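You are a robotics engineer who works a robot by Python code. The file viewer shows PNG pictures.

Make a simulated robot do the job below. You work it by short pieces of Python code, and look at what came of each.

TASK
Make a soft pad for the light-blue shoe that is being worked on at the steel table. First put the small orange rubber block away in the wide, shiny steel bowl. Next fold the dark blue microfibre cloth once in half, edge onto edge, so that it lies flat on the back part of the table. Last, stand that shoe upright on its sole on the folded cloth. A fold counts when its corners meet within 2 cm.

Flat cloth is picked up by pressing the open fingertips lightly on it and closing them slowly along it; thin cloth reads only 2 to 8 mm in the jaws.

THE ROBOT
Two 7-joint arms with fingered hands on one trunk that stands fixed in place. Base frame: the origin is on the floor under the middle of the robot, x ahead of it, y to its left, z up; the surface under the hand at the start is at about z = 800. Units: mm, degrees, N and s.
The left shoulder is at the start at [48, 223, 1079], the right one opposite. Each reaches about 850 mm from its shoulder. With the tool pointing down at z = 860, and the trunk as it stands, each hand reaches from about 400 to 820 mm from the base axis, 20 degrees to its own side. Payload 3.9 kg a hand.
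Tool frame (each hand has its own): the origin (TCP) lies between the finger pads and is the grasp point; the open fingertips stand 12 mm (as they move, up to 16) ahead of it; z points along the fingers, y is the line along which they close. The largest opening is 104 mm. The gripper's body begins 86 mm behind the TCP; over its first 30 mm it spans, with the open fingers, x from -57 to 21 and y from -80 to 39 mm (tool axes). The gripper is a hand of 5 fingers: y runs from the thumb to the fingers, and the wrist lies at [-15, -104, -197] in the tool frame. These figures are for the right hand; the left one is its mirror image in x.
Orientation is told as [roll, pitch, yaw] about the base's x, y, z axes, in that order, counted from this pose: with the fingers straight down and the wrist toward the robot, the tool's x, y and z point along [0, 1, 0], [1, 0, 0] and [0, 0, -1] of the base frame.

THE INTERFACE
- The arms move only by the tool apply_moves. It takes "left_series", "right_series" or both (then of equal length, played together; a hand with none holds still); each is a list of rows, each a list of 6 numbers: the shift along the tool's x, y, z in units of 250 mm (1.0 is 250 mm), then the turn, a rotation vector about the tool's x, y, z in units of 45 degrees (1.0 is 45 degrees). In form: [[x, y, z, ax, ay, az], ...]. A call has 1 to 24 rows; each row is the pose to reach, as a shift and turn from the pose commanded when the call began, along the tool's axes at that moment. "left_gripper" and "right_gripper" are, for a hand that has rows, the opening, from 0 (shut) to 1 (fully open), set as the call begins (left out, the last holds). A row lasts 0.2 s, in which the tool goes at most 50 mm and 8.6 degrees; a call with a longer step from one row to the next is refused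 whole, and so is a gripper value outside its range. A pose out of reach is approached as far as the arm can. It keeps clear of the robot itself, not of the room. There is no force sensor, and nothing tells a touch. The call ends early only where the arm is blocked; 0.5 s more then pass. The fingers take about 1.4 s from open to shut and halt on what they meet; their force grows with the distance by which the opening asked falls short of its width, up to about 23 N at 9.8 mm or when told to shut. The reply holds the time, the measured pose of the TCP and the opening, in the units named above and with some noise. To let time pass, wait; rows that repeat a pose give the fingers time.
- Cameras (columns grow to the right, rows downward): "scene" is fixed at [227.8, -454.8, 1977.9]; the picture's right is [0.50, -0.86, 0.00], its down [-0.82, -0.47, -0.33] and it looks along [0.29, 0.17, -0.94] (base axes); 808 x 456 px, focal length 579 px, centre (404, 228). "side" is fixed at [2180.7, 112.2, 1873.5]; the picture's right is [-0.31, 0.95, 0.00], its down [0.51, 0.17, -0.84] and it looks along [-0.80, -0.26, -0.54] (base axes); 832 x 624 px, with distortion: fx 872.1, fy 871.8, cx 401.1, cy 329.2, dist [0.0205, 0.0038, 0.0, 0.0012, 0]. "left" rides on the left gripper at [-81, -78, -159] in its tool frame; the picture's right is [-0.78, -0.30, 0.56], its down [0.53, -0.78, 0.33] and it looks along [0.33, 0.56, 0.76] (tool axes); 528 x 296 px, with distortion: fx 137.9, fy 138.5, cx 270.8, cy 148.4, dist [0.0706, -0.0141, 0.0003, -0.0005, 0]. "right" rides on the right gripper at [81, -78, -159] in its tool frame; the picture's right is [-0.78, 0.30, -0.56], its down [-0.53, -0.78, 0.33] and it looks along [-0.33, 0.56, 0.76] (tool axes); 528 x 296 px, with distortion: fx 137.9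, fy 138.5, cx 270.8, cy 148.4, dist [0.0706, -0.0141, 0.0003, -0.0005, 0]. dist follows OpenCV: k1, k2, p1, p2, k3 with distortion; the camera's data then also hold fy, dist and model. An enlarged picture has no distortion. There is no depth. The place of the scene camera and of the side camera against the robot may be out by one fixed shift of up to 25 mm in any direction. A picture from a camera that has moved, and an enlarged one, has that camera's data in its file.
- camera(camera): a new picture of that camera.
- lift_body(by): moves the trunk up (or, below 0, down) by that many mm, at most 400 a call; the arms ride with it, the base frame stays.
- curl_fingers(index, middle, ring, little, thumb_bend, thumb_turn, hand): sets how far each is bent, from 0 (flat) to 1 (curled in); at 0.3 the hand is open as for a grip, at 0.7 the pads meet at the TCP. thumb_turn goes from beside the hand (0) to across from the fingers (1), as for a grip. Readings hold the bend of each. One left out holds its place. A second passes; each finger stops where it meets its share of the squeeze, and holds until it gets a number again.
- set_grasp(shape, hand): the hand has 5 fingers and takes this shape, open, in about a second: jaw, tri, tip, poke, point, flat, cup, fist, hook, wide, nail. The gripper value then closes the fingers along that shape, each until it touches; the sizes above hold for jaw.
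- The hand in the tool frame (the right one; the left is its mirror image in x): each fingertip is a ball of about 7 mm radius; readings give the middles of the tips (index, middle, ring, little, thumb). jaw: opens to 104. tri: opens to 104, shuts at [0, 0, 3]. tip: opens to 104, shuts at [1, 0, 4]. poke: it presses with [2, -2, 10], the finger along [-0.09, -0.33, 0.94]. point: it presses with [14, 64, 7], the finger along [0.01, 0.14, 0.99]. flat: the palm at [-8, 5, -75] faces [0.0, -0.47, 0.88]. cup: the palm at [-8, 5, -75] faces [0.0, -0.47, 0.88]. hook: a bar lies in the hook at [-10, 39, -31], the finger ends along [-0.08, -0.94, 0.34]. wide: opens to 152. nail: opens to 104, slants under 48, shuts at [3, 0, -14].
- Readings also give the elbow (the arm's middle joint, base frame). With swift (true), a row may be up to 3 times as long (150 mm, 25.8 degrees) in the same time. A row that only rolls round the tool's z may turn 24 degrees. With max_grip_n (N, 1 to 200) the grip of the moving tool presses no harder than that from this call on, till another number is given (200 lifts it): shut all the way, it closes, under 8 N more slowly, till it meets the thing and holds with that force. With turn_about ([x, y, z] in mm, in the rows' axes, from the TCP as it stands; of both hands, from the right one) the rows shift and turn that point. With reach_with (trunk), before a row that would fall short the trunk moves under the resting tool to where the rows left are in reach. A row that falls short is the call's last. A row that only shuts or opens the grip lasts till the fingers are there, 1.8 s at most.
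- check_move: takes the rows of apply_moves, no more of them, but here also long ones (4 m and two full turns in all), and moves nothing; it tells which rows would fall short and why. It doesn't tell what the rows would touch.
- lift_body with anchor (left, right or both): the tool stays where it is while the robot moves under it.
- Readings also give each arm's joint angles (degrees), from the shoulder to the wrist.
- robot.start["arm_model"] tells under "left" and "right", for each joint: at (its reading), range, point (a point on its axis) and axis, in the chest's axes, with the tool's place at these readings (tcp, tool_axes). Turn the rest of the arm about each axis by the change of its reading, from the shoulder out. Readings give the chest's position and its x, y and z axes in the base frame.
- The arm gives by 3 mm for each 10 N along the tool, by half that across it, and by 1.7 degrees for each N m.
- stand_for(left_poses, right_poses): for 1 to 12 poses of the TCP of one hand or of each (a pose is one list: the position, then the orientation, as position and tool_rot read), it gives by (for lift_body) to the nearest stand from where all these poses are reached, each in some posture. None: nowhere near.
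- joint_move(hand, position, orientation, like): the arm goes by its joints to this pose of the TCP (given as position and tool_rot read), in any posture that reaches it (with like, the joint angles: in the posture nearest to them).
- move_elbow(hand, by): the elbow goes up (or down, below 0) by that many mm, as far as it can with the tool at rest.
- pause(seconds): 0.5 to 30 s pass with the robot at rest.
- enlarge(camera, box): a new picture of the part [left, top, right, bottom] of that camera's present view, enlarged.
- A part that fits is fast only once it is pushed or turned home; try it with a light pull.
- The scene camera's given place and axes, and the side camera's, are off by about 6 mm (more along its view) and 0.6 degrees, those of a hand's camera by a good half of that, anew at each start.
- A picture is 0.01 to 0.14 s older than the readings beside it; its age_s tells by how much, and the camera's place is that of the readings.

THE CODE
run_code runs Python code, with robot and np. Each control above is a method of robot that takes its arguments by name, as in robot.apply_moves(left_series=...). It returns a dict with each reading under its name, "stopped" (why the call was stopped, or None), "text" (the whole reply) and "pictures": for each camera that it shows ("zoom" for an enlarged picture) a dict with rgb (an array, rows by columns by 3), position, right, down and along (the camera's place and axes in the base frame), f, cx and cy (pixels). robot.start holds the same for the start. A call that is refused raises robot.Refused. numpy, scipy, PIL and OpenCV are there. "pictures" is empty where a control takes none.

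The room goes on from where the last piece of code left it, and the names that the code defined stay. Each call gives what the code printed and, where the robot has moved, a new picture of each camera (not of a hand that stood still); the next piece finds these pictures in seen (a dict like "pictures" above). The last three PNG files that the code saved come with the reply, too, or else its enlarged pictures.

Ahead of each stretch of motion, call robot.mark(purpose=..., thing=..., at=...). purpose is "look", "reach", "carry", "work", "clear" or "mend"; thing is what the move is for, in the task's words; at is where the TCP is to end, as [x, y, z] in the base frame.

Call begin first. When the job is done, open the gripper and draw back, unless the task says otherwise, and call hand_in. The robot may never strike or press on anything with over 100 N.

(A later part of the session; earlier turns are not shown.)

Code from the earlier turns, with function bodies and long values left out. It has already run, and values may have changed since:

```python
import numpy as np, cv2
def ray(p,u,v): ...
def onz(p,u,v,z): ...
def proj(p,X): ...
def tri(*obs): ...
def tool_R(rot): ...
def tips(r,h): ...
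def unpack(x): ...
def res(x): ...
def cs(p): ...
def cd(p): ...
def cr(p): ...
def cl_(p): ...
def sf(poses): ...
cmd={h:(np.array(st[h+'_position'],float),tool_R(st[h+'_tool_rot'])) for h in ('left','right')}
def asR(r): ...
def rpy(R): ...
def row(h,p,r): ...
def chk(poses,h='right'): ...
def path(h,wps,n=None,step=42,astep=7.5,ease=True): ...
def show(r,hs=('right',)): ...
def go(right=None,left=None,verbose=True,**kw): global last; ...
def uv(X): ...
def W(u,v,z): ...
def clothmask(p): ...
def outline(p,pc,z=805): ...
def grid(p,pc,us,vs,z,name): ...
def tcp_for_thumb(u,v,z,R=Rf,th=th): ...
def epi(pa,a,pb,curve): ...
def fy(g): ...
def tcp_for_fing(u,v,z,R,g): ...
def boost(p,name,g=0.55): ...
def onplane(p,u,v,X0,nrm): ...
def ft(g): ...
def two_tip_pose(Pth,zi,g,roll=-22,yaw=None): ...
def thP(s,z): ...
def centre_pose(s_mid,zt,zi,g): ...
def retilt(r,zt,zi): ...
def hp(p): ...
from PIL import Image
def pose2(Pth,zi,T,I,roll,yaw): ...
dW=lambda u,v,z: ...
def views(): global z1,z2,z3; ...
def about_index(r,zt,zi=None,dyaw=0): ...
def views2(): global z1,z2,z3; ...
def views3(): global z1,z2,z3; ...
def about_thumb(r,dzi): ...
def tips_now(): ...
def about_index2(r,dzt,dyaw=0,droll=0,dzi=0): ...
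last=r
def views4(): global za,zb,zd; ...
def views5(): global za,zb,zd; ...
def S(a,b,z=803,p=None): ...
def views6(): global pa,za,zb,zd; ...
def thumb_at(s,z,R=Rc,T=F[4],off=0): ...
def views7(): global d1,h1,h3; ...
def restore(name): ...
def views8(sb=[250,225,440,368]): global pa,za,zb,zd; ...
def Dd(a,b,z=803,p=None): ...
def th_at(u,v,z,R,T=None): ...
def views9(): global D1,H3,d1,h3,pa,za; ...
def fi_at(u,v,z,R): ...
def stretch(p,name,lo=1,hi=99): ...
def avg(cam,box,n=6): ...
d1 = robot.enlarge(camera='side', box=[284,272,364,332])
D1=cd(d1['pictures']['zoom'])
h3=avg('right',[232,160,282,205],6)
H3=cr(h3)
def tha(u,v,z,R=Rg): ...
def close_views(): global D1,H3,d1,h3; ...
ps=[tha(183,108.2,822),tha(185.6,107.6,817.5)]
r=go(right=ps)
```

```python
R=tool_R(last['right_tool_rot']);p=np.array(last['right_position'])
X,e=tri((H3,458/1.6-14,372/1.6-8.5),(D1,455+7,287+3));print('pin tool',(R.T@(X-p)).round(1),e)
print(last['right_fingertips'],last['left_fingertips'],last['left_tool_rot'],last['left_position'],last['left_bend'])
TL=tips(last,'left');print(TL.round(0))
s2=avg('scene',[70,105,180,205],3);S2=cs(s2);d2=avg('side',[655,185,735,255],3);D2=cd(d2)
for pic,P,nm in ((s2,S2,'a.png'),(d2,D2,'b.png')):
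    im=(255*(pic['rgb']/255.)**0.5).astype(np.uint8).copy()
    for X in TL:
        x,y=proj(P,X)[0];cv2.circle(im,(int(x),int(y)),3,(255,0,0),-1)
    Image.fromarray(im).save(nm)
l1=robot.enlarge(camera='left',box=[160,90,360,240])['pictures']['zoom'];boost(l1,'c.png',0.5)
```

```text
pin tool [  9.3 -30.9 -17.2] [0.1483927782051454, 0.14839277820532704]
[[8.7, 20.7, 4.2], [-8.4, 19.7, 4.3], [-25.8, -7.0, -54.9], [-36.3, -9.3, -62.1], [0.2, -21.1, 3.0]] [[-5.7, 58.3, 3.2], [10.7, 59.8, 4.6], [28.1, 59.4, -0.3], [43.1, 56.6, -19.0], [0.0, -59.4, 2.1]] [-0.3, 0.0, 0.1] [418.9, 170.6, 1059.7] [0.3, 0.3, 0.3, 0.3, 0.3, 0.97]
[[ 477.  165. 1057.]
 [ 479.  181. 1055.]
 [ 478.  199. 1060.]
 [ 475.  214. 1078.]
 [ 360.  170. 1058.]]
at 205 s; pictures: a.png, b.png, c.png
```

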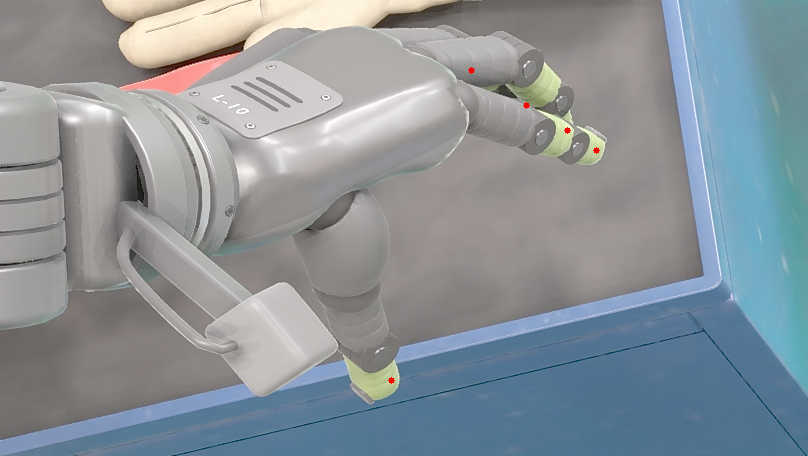

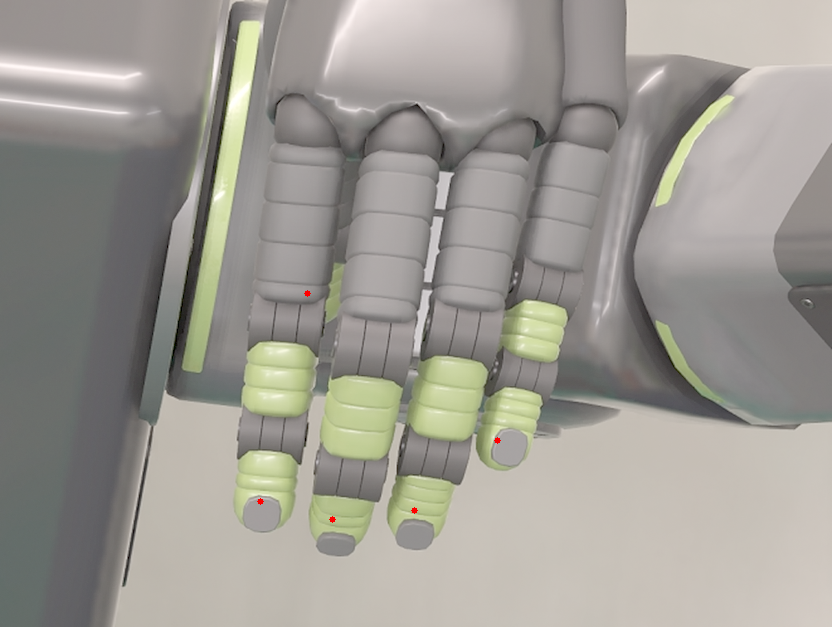

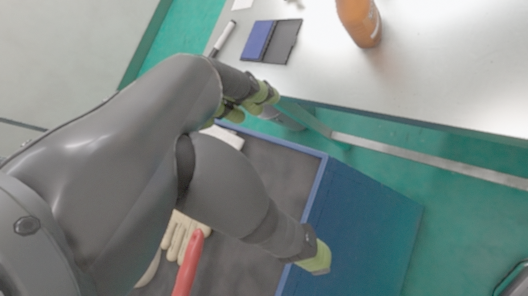

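```python
X=onz(S2,383+16,353,1080);print('left pin',X.round(1),'tip',TL[4].round(1))
def thg(u,v,z,g,rot):
    R=tool_R(rot);return (W(u,v,z)-R@ft(g)[1],R)
print(ft(0.25),ft(1.0))
plan=[(182,105,820.5,-24),(178,100,821.5,-22),(174,94,821.5,-17),(171,89,821,-11),(169,86,820,-5),(168,85,818,0)]
for roll in (0,-6,-12):
    ps=[thg(u,v,z,min(1,0.25+0.143*(k+1)),[roll*(k+1)/6,pt,-10]) for k,(u,v,z,pt) in enumerate(plan)]
    t=chk(ps+[thg(172,93,812.5,1,[roll,1,-10])]);print(roll,t[:260])
for k,(p,R) in enumerate(ps):
    g=min(1,0.25+0.143*(k+1));print(uv(p+R@ft(g)[0]).round(0),uv(p).round(0))
```

```text
left pin [ 367.1  159.9 1080. ] tip [ 359.5  170.5 1057.6]
(array([ 8.7 , 20.25,  3.3 ]), array([  0.  , -20.62,   3.  ])) (array([ 8.7, 58.5,  3.3]), array([  0. , -59.1,   1.4]))
0 every row is in reach
right fingertips at the last pose, as now bent (base frame): [[667.0, -605.0, 808.0], [664.0, -622.0, 808.0], [636.0, -633.0, 868.0], [632.0, -643.0, 875.0], [626.0, -605.0, 810.0]]
-6 every row is in reach
right fingertips at the last pose, as now bent (base frame): [[667.0, -605.0, 808.0], [664.0, -622.0, 809.0], [637.0, -627.0, 870.0], [633.0, -637.0, 878.0], [626.0, -606.0, 810.0]]
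-12 every row is in reach
right fingertips at the last pose, as now bent (base frame): [[667.0, -605.0, 807.0], [664.0, -622.0, 810.0], [638.0, -621.0, 872.0], [635.0, -630.0, 881.0], [626.0, -606.0, 810.0]]
[[218. 142. 843.]] [[202. 119. 835.]]
[[226. 145. 847.]] [[204. 118. 837.]]
[[235. 148. 845.]] [[206. 117. 837.]]
[[246. 153. 838.]] [[210. 117. 833.]]
[[257. 159. 827.]] [[215. 119. 827.]]
[[259. 160. 814.]] [[216. 120. 819.]]
at 205 s; pictures: scene, side
```

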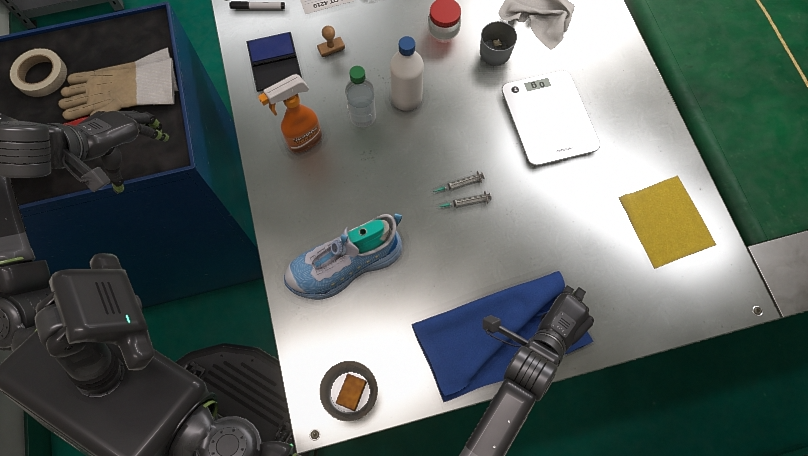

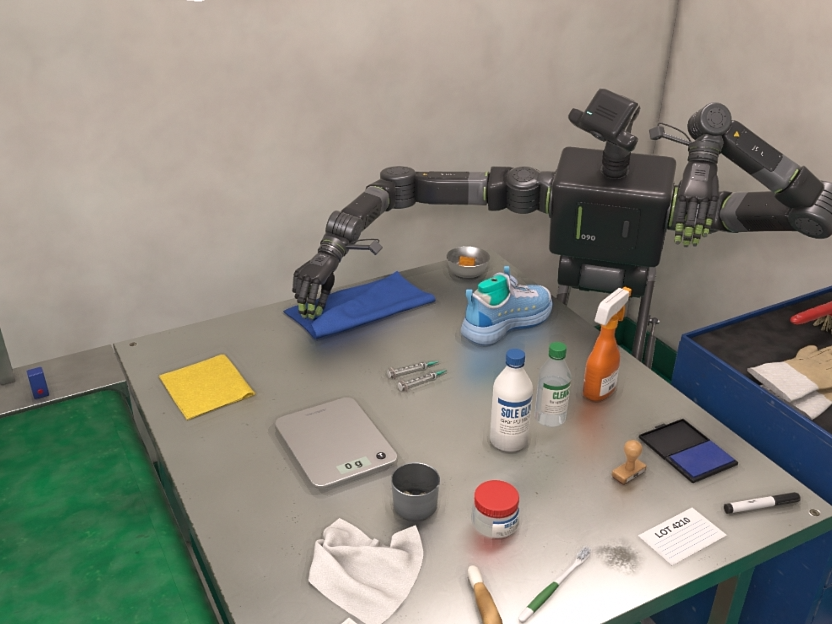

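```python
plan=[(182.5,105,821,-24),(178,100,822,-22),(174.5,94.5,822,-18),(171.5,90,821.5,-13),(169.5,87,820.5,-7),(169,86.5,818,-2)]
ps=[thg(u,v,z,min(1,0.25+0.143*(k+1)),[0,pt,-10]) for k,(u,v,z,pt) in enumerate(plan)]
t=chk(ps);assert t.startswith('every')
robot.mark(purpose='reach',thing='far corner of the dark blue cloth',at=[float(x) for x in ps[-1][0]])
r=go(right=ps,right_gripper=1.0);print(uv(tips(r,'right')).round(1)[[0,1,4]]);F=np.array(r['right_fingertips']);print(F)
def close_views2(hb=[185,165,265,235]):
    global h3,H3,d1,D1
    h3=avg('right',hb,3);H3=cr(h3)
    im=(255*(h3['rgb']/255.)**0.45).astype(np.uint8);Image.fromarray(cv2.resize(im,None,fx=1.6,fy=1.6,interpolation=cv2.INTER_CUBIC)).save('a.png')
    d1=avg('side',[294,287,350,329],3);D1=cd(d1);boost(d1,'b.png',0.5)
x,y=proj(cr(r['pictures']['right']),tips(r,'right')[4])[0];print(x,y)
hb=[int(x-40),int(y-42),int(x+40),int(y+18)]
close_views2(hb)
```

```text
t 207.0 stopped None
right pos [639.1, -612.7, 821.6] rot [0.2, -1.8, -10.0] w 100.8 | cmd [ 639.37 -611.45  821.46] [  0.  -2. -10.]
  bend [0.31, 0.3, 0.95, 0.96, 0.32, 0.97] joints [106.9, 67.0, -76.0, 54.1, 84.6, -62.1, -4.2] elbow [240.2, -518.1, 961.0]
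[[259.5 159.2 820.1]
 [271.1 146.2 819.7]
 [168.7  84.6 817.1]]
[[  8.   56.8   3.3]
 [ -9.3  58.7   3.7]
 [-25.8  -7.  -54.9]
 [-36.3  -9.3 -62.1]
 [ -0.1 -60.4   2.6]]
Traceback (most recent call last):
  File "code162", line 11, in <module>
    x,y=proj(cr(r['pictures']['right']),tips(r,'right')[4])[0];print(x,y)
                ~~~~~~~~~~~~~^^^^^^^^^
KeyError: 'right'
at 207 s; pictures: scene, right, side
```

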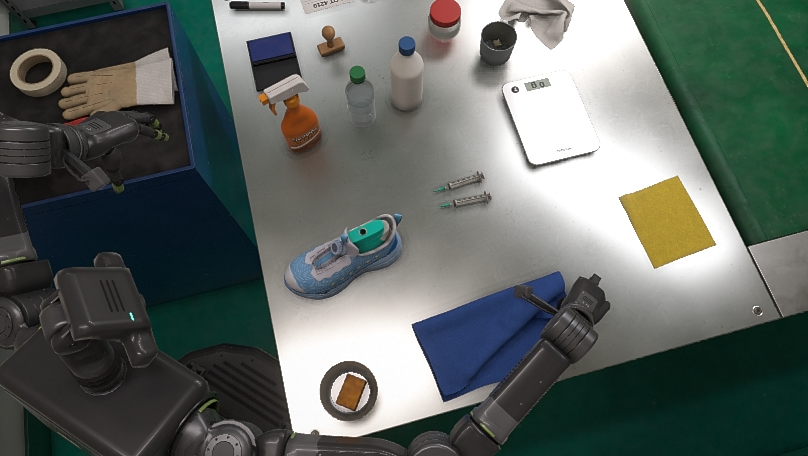

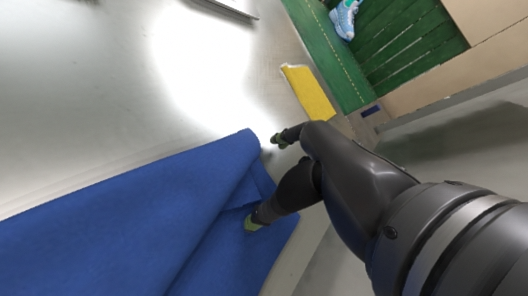

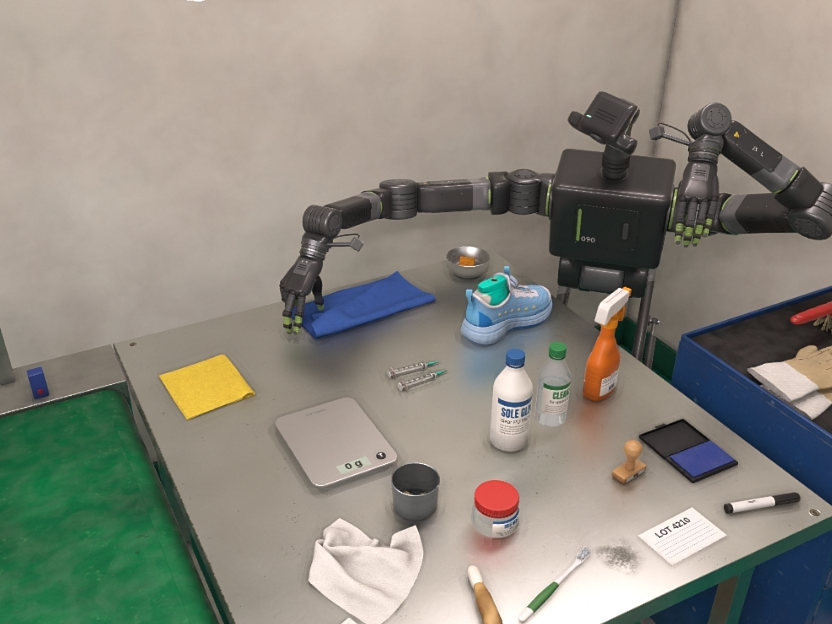

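```python
hb=[205,180,295,245]
close_views2(hb)
za = robot.enlarge(camera='scene', box=[390,235,640,405]);pa=cs(za['pictures']['zoom']);boost(za['pictures']['zoom'],'c.png')
Th=tips(last,'right')[4];print(proj(H3,Th)*1.6,proj(D1,Th),uv(H3['position']))
```

```text
[[408.83 291.84]] [[404.6  313.29]] [[105.33 132.84 978.84]]
at 207 s; pictures: a.png, b.png, c.png
```

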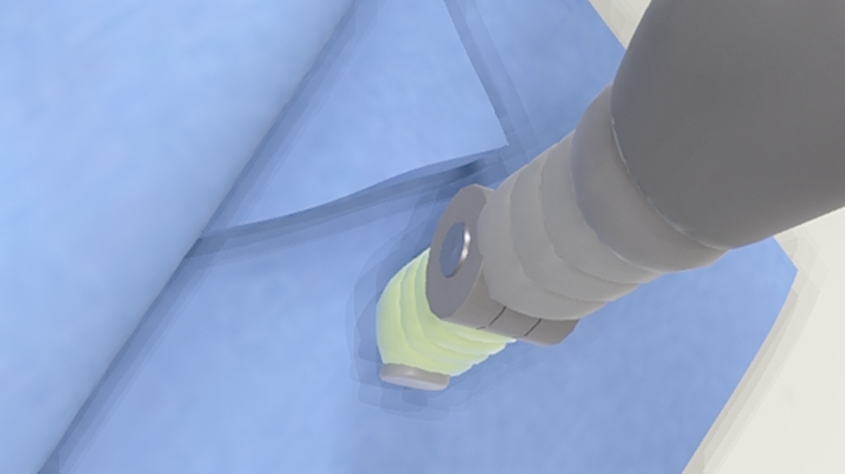

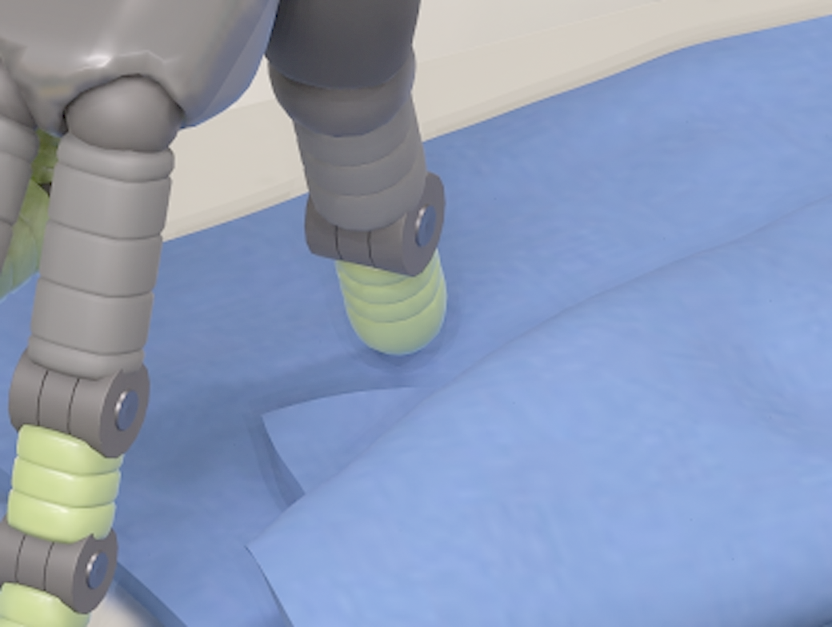

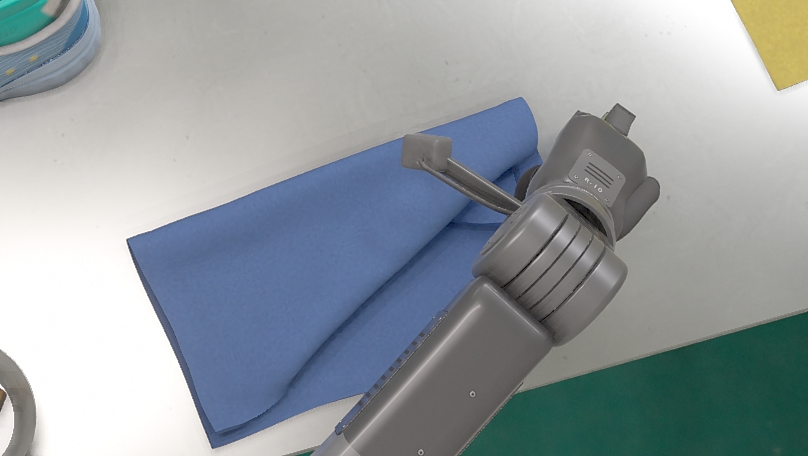

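```python
for nm,hp,sp in (('tip',(508,147),(262,414)),('apex',(410,173),(365,391))):
    X,e=tri((H3,hp[0]/1.6-10,hp[1]/1.6-6.1),(D1,sp[0]+7,sp[1]+3));print(nm,uv(X).round(1),np.round(e,1))
for hp in ((508,147),(460,157),(410,173),(360,191),(300,212),(200,238)):
    print(hp,[uv(onz(H3,hp[0]/1.6-10,hp[1]/1.6-6.1,z))[0,:2].round(1) for z in (809,812,815)])
```

```text
tip [[196.3  94.5 811.1]] [0.1 0.1]
apex [[179.3  99.9 812.6]] [1.6 1.6]
(508, 147) [array([197.6,  93.9]), array([195.9,  94.6]), array([194.3,  95.3])]
(460, 157) [array([188.6,  97.5]), array([187.1,  98.1]), array([185.7,  98.8])]
(410, 173) [array([179.4, 100.3]), array([178.1, 100.8]), array([176.8, 101.4])]
(360, 191) [array([170.6, 102.6]), array([169.5, 103.1]), array([168.3, 103.6])]
(300, 212) [array([160.9, 105.2]), array([159.9, 105.7]), array([158.9, 106.2])]
(200, 238) [array([146.7, 110.3]), array([145.9, 110.7]), array([145.2, 111.1])]
at 207 s; pictures: none, as the robot has not moved
```

```python
def thp(u,v,z,pt,yaw=-10,T=None):
    R=tool_R([0,pt,yaw]);return (W(u,v,z)-R@(F[4] if T is None else T),R)
ps=[thp(173,87,815,-2),thp(177,90,814,-2),thp(178.4,93,814,-3),thp(179.3,95.5,814.8,-9),thp(180.2,98,816,-16),thp(181,100.3,817,-22)]
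t=chk(ps);assert t.startswith('every')
r=go(right=ps);print(uv(tips(r,'right')).round(1)[[0,1,4]])
close_views2(hb)
```

```text
t 208.7 stopped None
right pos [653.5, -609.0, 841.9] rot [0.2, -21.9, -10.5] w 100.8 | cmd [ 653.71 -609.53  842.04] [ -0. -22. -10.]
  bend [0.31, 0.3, 0.95, 0.96, 0.32, 0.97] joints [98.8, 77.4, -73.5, 71.3, 80.5, -38.3, 6.0] elbow [186.5, -540.9, 952.2]
[[264.9 170.  860. ]
 [276.4 156.9 860.3]
 [180.2 100.9 817. ]]
at 209 s; pictures: scene, right, side, a.png, b.png
```

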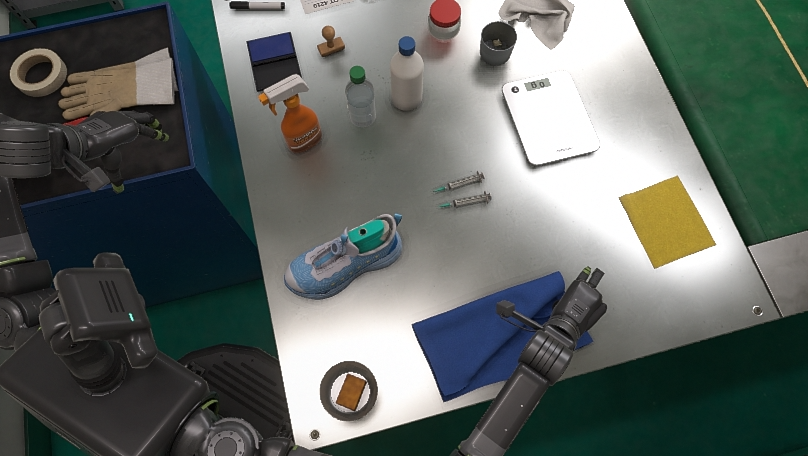

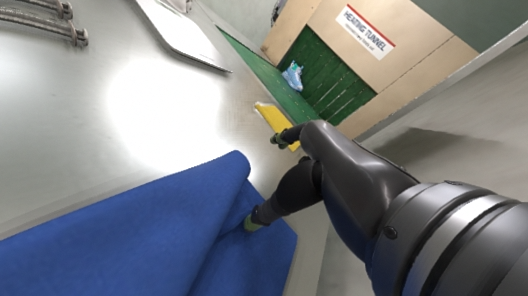

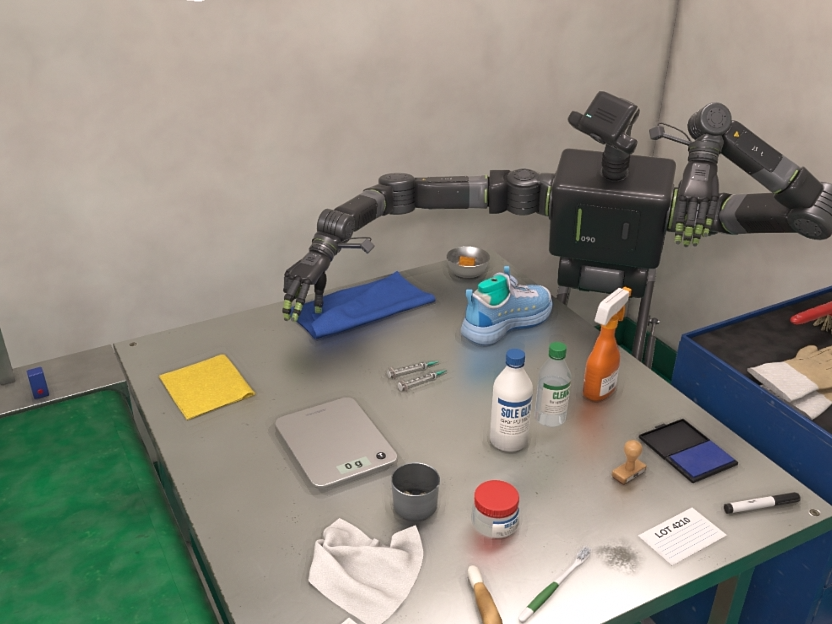

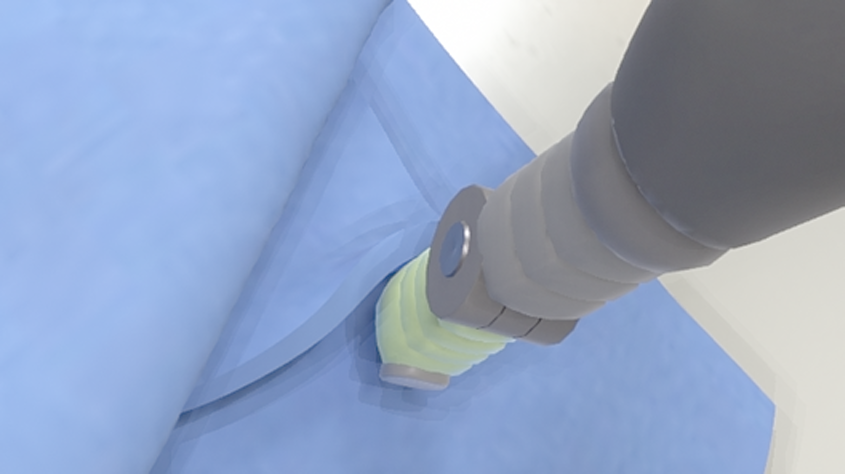

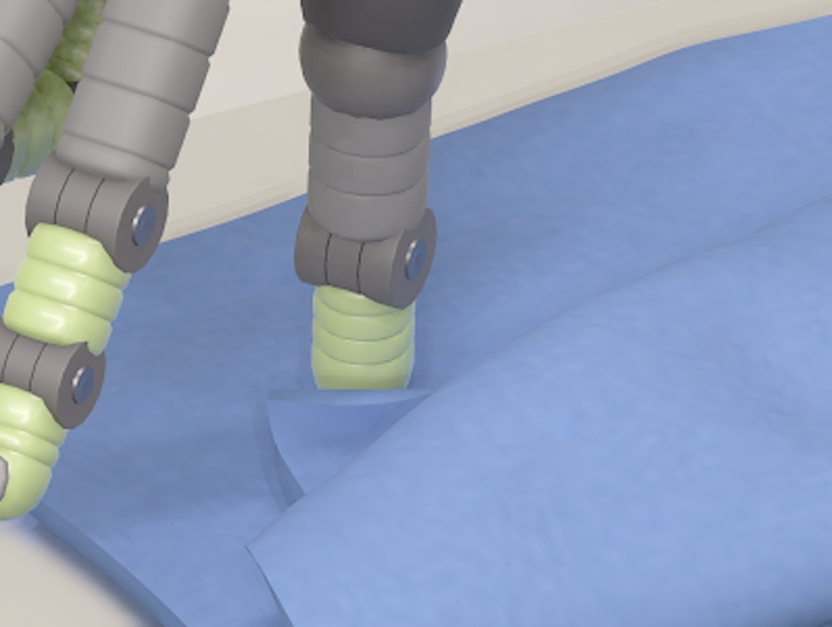

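```python
ps=[]
for k in range(1,7):
    g=max(0.3,1-0.143*(k-0.4));f=min(1,k/5)
    T=np.array([0,-(7.8+52.4*g),2.8])
    ps.append(thp(181+2.5*f,100.3+5*f,817+1.3*f,-22,T=T))
t=chk(ps);assert t.startswith('every')
r=go(right=ps,right_gripper=0.3);print(uv(tips(r,'right')).round(1)[[0,1,4]]);F=np.array(r['right_fingertips'])
close_views()
```

```text
t 210.3 stopped None
right pos [625.7, -602.6, 829.5] rot [0.2, -21.8, -10.5] w 32.3 | cmd [ 625.26 -601.95  829.71] [ -0. -22. -10.]
  bend [0.58, 0.58, 0.95, 0.96, 0.58, 1.0] joints [96.0, 83.1, -74.2, 79.6, 78.4, -35.9, 11.2] elbow [151.3, -544.9, 954.7]
[[214.1 136.8 833.6]
 [225.2 123.2 834.4]
 [184.8 105.6 818.2]]
at 210 s; pictures: scene, right, side, a.png, b.png
```

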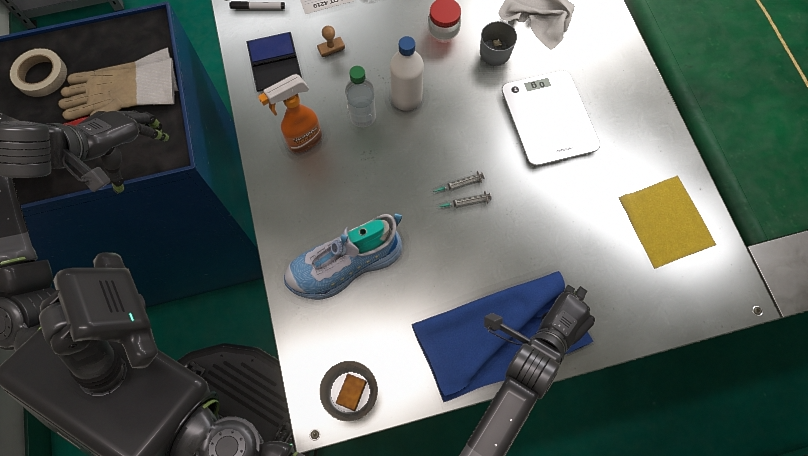

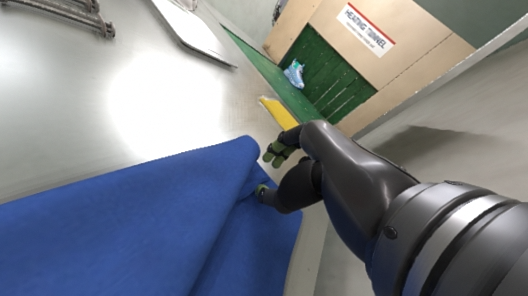

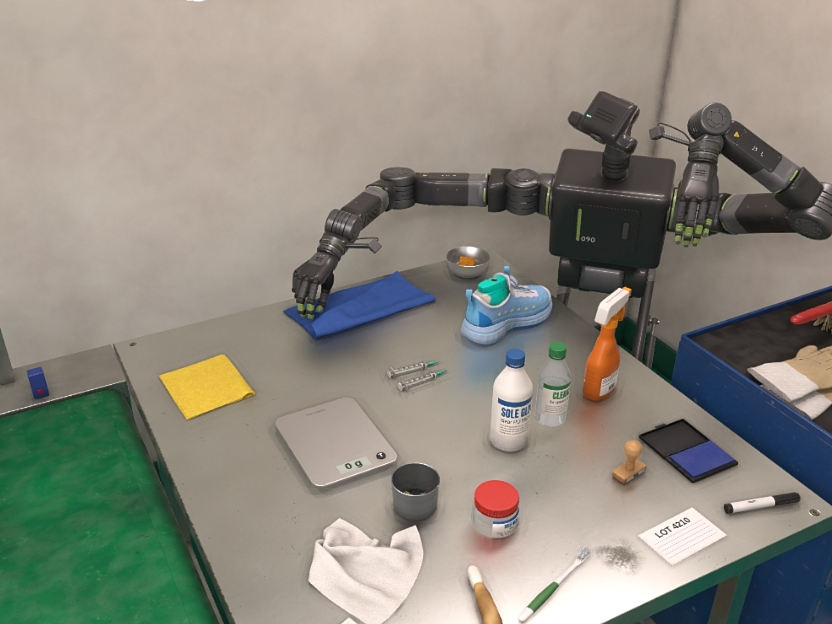

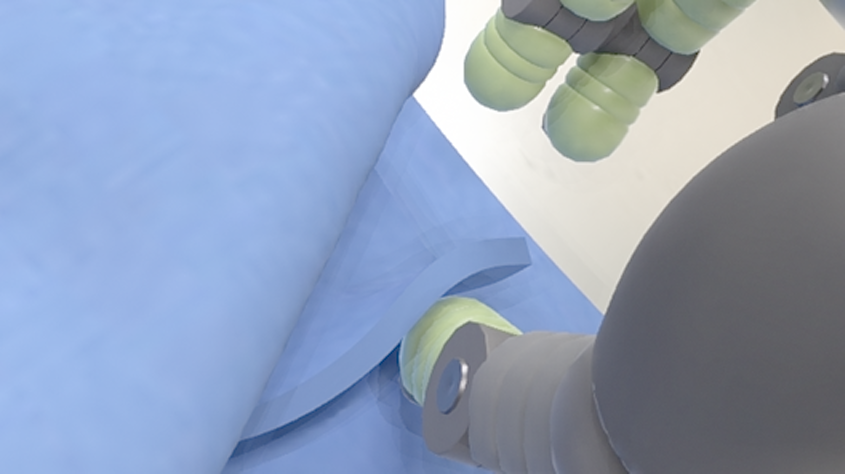

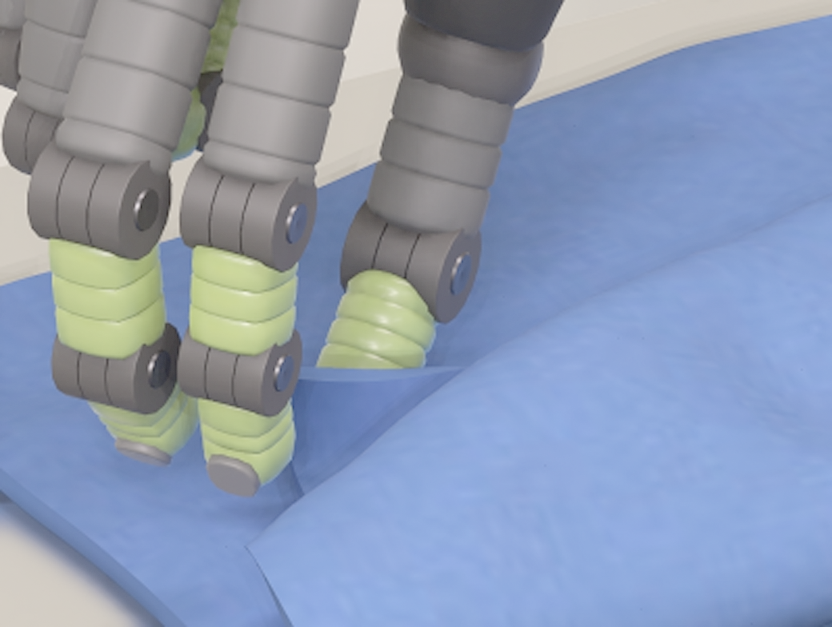

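```python
p0,R0=cmd['right'];yv=R0@np.array([0,1.,0])
ps=[(p0-yv*s+[0,0,dz],R0) for s,dz in ((4,0),(10,0),(12.5,-0.3),(12.5,-0.3),(12.5,-0.3))]
robot.mark(purpose='work',thing='far corner of the dark blue cloth',at=[float(x) for x in ps[-1][0]])
r=go(right=ps,right_gripper=0.0,max_grip_n=12);print(uv(tips(r,'right')).round(1)[[0,1,4]]);F=np.array(r['right_fingertips']);print(F)
close_views()
```

```text
t 211.9 stopped None
right pos [613.1, -600.0, 823.7] rot [0.2, -21.8, -10.5] w 0.0 | cmd [ 613.85 -599.93  824.72] [ -0. -22. -10.]
  bend [0.69, 0.7, 0.95, 0.96, 0.69, 1.0] joints [94.9, 85.3, -74.5, 82.4, 77.8, -34.8, 12.8] elbow [138.4, -546.3, 956.8]
[[191.5 121.9 821.4]
 [201.1 106.2 820.3]
 [183.  104.7 816.2]]
[[  9.1   6.2   5. ]
 [ -9.3   4.8   5.5]
 [-24.9  -7.6 -55.4]
 [-36.3  -8.3 -62.7]
 [ -0.1 -11.3   3.6]]
at 212 s; pictures: scene, right, side, a.png, b.png
```

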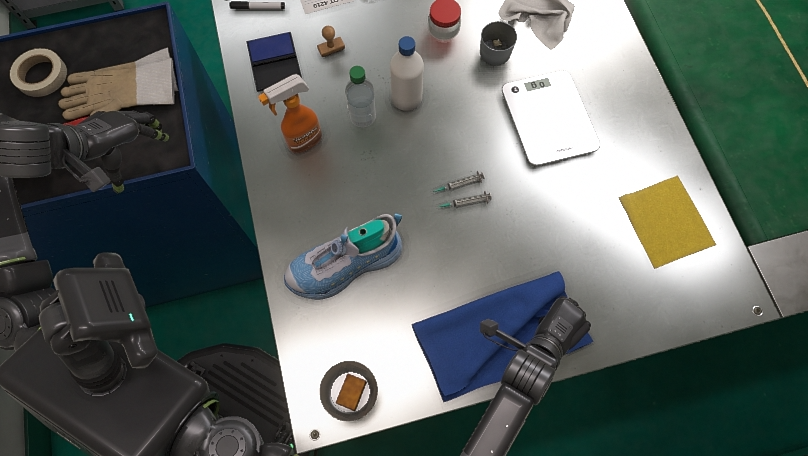

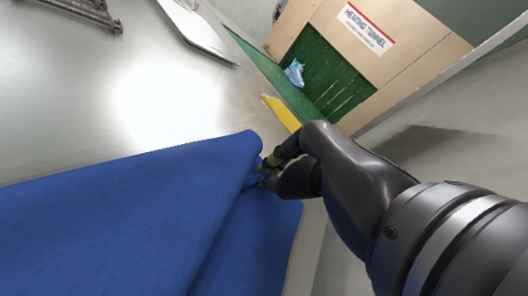

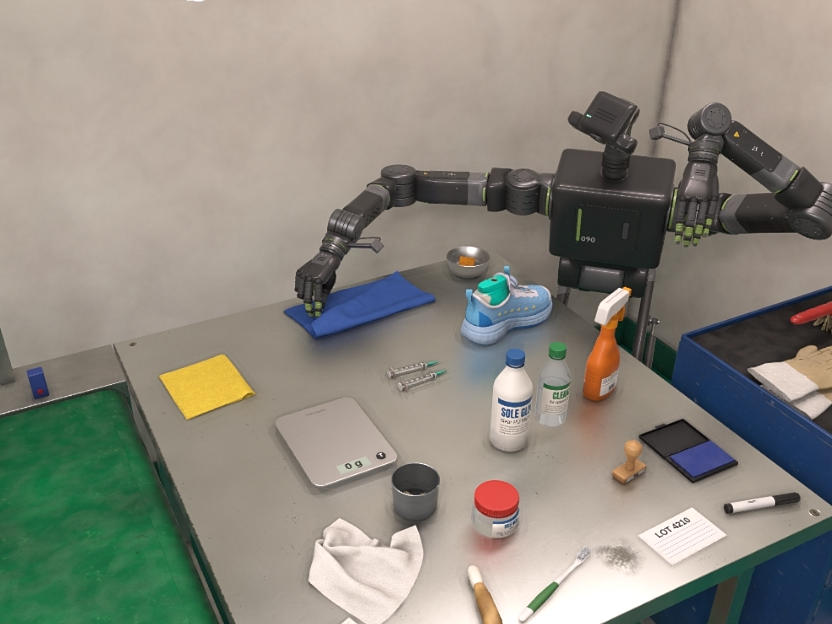

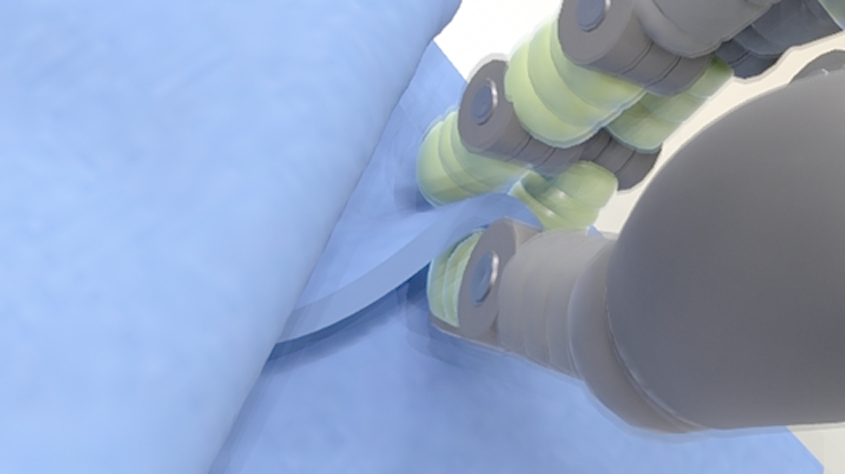

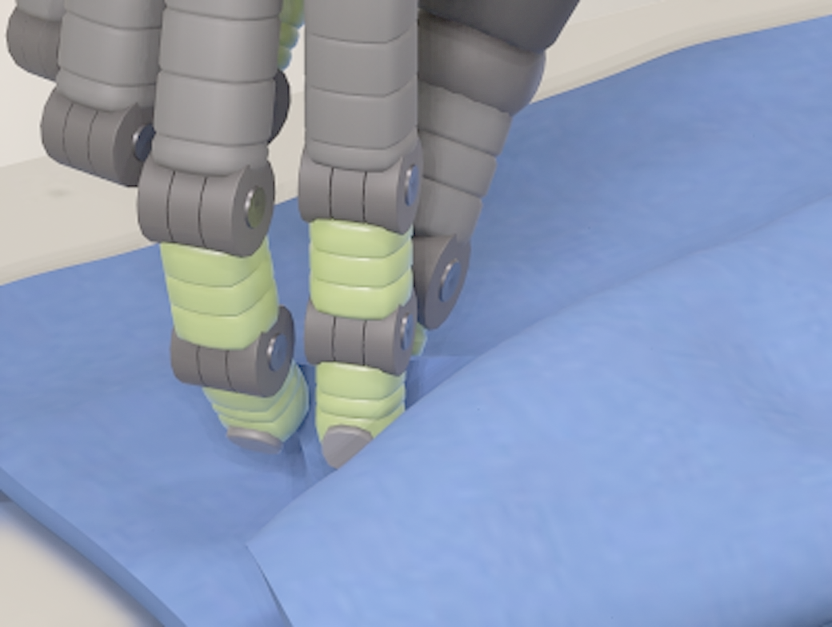

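```python
for n,(a,b,z) in dict(nearfold=(127,239,812),farfold=(522,98,815),nearlow=(213,447,804),neartop=(220,432,808),farlow=(612,289,804)).items(): print(n,S(a,b,z).round(1))
Pn=np.array([0,-3,4.0])
def pin(u,v,z,rot):
    R=tool_R(rot);return (W(u,v,z)-R@Pn,R)
print(uv(cmd['right'][0]+cmd['right'][1]@Pn).round(1))
wps=[pin(191,102,850,[0,-22,-8]),pin(187,104,895,[0,-21,-3]),pin(181,113,932,[0,-20,2])]
ps=path('right',wps,step=18)
t=chk(ps);print(len(ps),t[:60]);assert t.startswith('every')
robot.mark(purpose='work',thing='far corner of the dark blue cloth (lift the pleat out)',at=[float(x) for x in ps[-1][0]])
r=go(right=ps)
views8([265,225,455,368])
```

```text
nearfold [-97.2 160.  812. ]
farfold [226.2 188.8 815. ]
nearlow [-74.9  -0.3 804. ]
neartop [-67.5   8.4 808. ]
farlow [245.1  34.3 804. ]
[[189.9 109.9 819.9]]
7 every row is in reach
right fingertips at the last pose, as 
t 214.1 stopped None
right pos [610.6, -592.4, 936.0] rot [0.2, -19.8, 1.7] w 0.0 | cmd [ 610.   -591.11  936.78] [  0. -20.   2.]
  bend [0.69, 0.71, 1.0, 1.0, 0.7, 1.0] joints [107.1, 79.1, -65.0, 70.6, 93.2, -57.9, -13.1] elbow [172.0, -537.8, 971.3]
at 214 s; pictures: scene, right, side, a.png, b.png, c.png
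```

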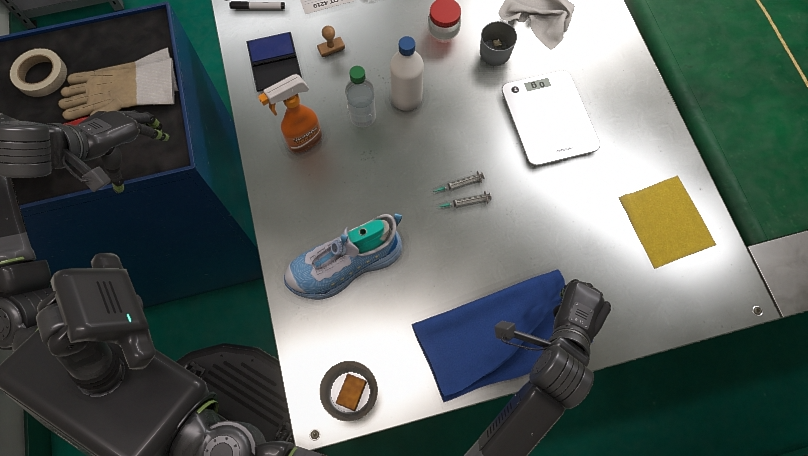

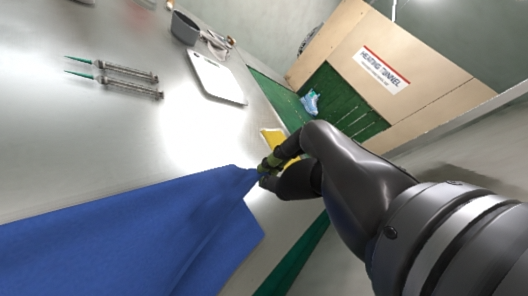

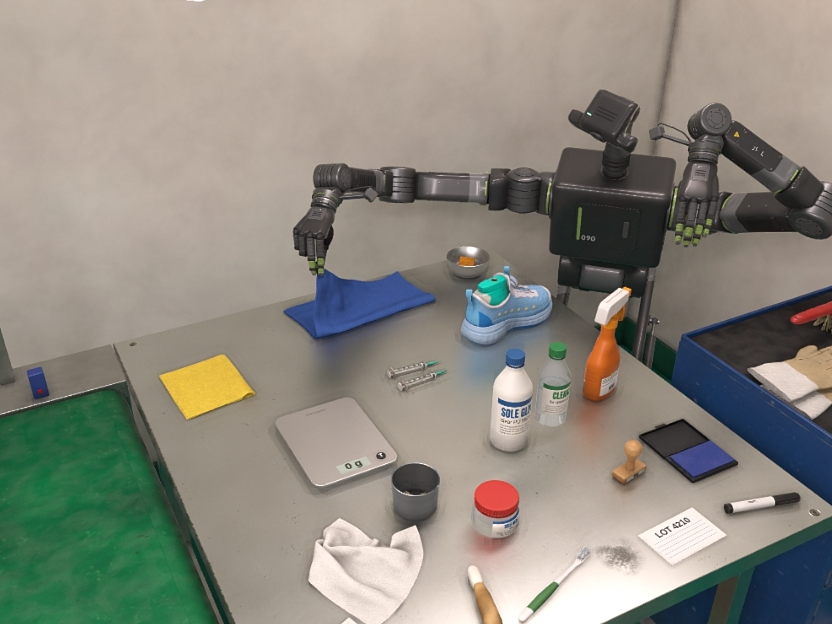

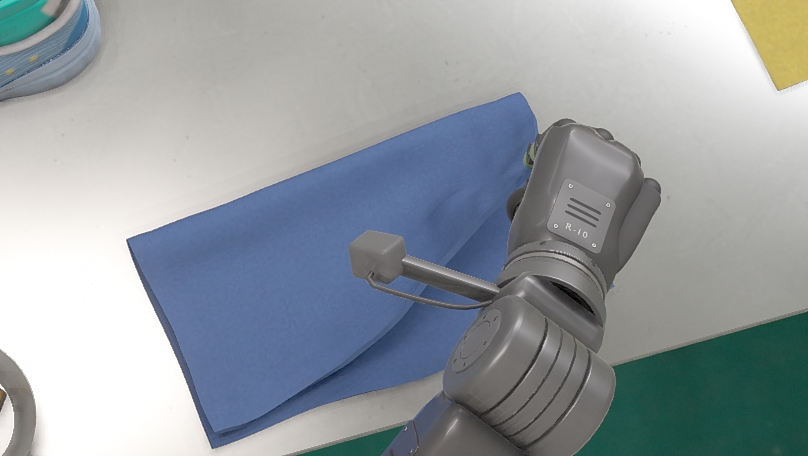

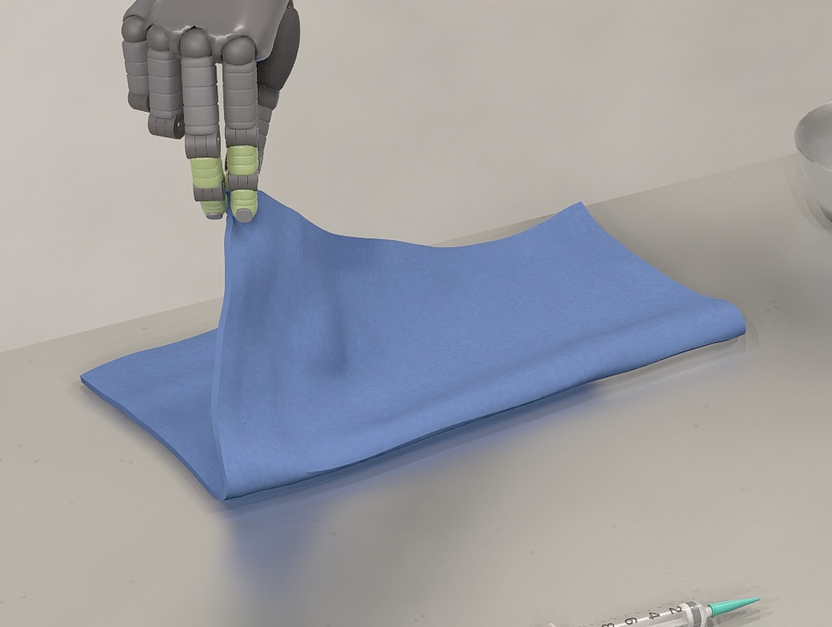

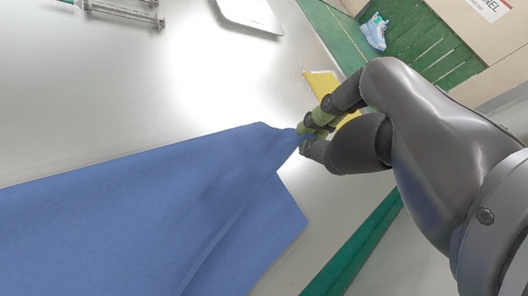

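```python
wps=[pin(203,88,902,[0,-20,6]),pin(221,65,863,[0,-20,10]),pin(229,54,838,[0,-20,12])]
ps=path('right',wps,step=18)
t=chk(ps+[pin(233,46,820,[0,-20,12])]);print(len(ps),t[:60]);assert t.startswith('every')
robot.mark(purpose='work',thing='far corner of the dark blue cloth (onto the lower corner)',at=[float(x) for x in pin(233,46,820,[0,-20,12])[0]])
r=go(right=ps);print(uv(tips(r,'right')).round(1)[[0,1,4]])
views8([265,245,445,380])
h3=avg('right',[215,135,315,215],3);H3=cr(h3);im=(255*(h3['rgb']/255.)**0.45).astype(np.uint8);Image.fromarray(cv2.resize(im,None,fx=1.6,fy=1.6,interpolation=cv2.INTER_CUBIC)).save('c.png')
```

```text
8 every row is in reach
right fingertips at the last pose, as 
t 216.0 stopped None
right pos [599.6, -668.7, 842.7] rot [0.4, -19.8, 11.5] w 0.0 | cmd [ 601.61 -666.45  842.78] [  0. -20.  12.]
  bend [0.69, 0.71, 1.0, 1.0, 0.7, 1.0] joints [94.7, 73.9, -59.8, 42.5, 117.2, -60.7, -53.2] elbow [202.7, -534.1, 950.4]
[[224.   60.9 840.2]
 [237.3  50.4 839. ]
 [224.7  46.2 835.6]]
at 216 s; pictures: scene, right, side, a.png, b.png, c.png
```

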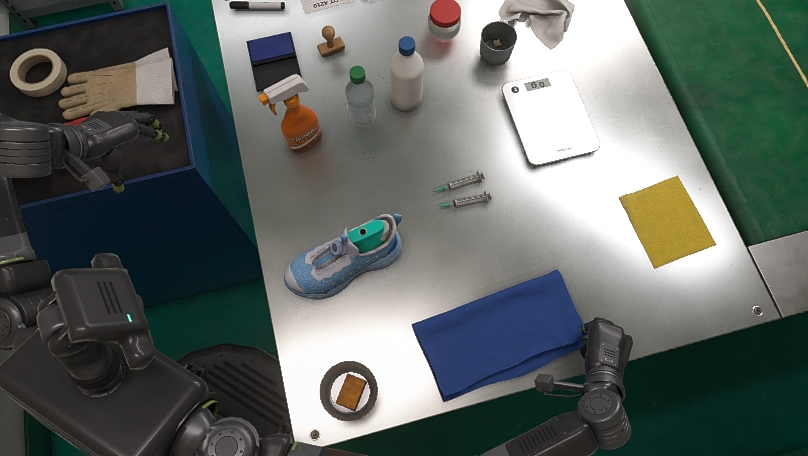

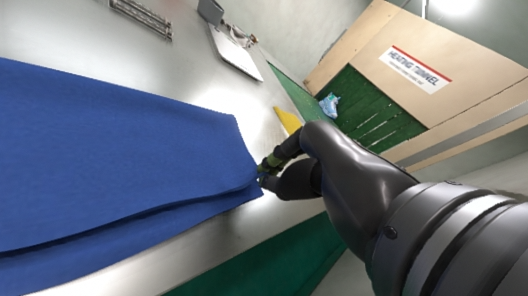

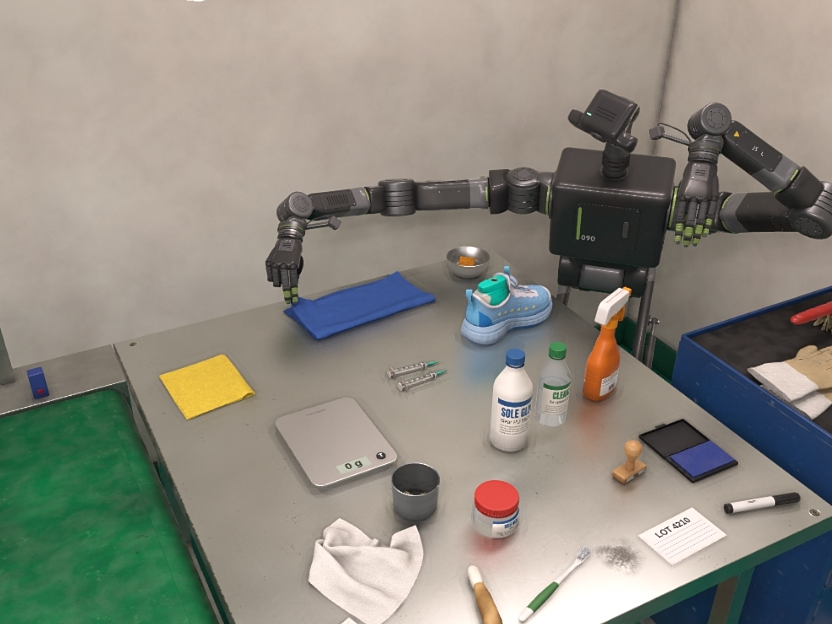

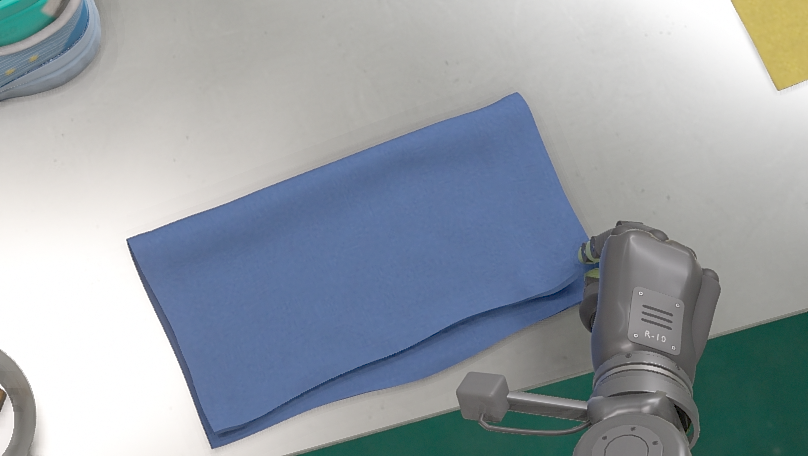

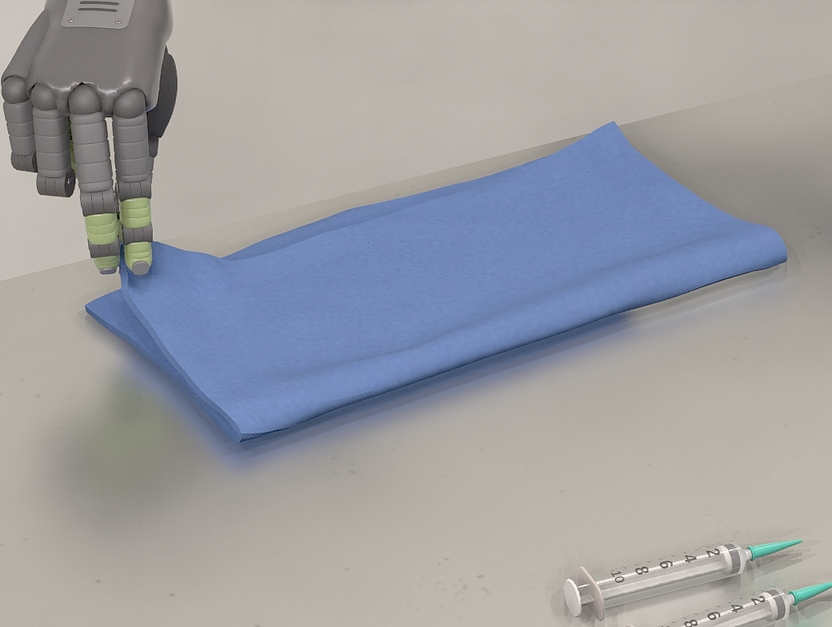

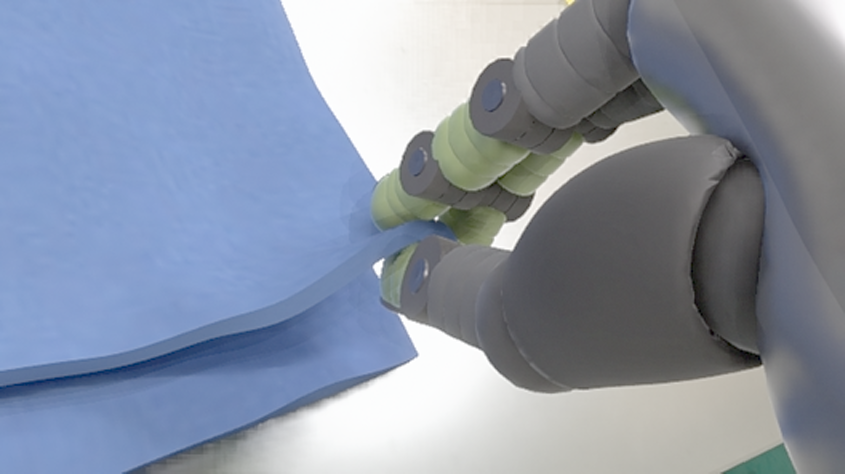

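```python
wps=[pin(232,48,828,[0,-19,12]),pin(234,44,819.5,[0,-17,12])]
ps=path('right',wps,n=3)
t=chk(ps);print(len(ps),t[:60]);assert t.startswith('every')
r=go(right=ps);print(uv(tips(r,'right')).round(1)[[0,1,4]])
za = robot.enlarge(camera='scene', box=[390,235,640,405]);pa=cs(za['pictures']['zoom']);boost(za['pictures']['zoom'],'a.png')
d1=avg('side',[268,285,332,333],3);D1=cd(d1);boost(d1,'b.png',0.5)
h3=avg('right',[225,140,305,205],3);H3=cr(h3);im=(255*(h3['rgb']/255.)**0.45).astype(np.uint8);Image.fromarray(cv2.resize(im,None,fx=1.6,fy=1.6,interpolation=cv2.INTER_CUBIC)).save('c.png')
```

```text
3 every row is in reach
right fingertips at the last pose, as 
t 217.0 stopped None
right pos [598.1, -676.2, 824.0] rot [0.2, -17.0, 11.8] w 0.0 | cmd [ 598.24 -676.98  824.2 ] [  0. -17.  12.]
  bend [0.69, 0.71, 1.0, 1.0, 0.7, 1.0] joints [95.7, 70.8, -60.1, 36.0, 115.3, -63.7, -56.5] elbow [216.7, -525.8, 946.7]
[[228.2  54.5 821.3]
 [241.6  43.9 820.2]
 [228.8  39.5 817.3]]
at 217 s; pictures: scene, right, side, a.png, b.png, c.png
```

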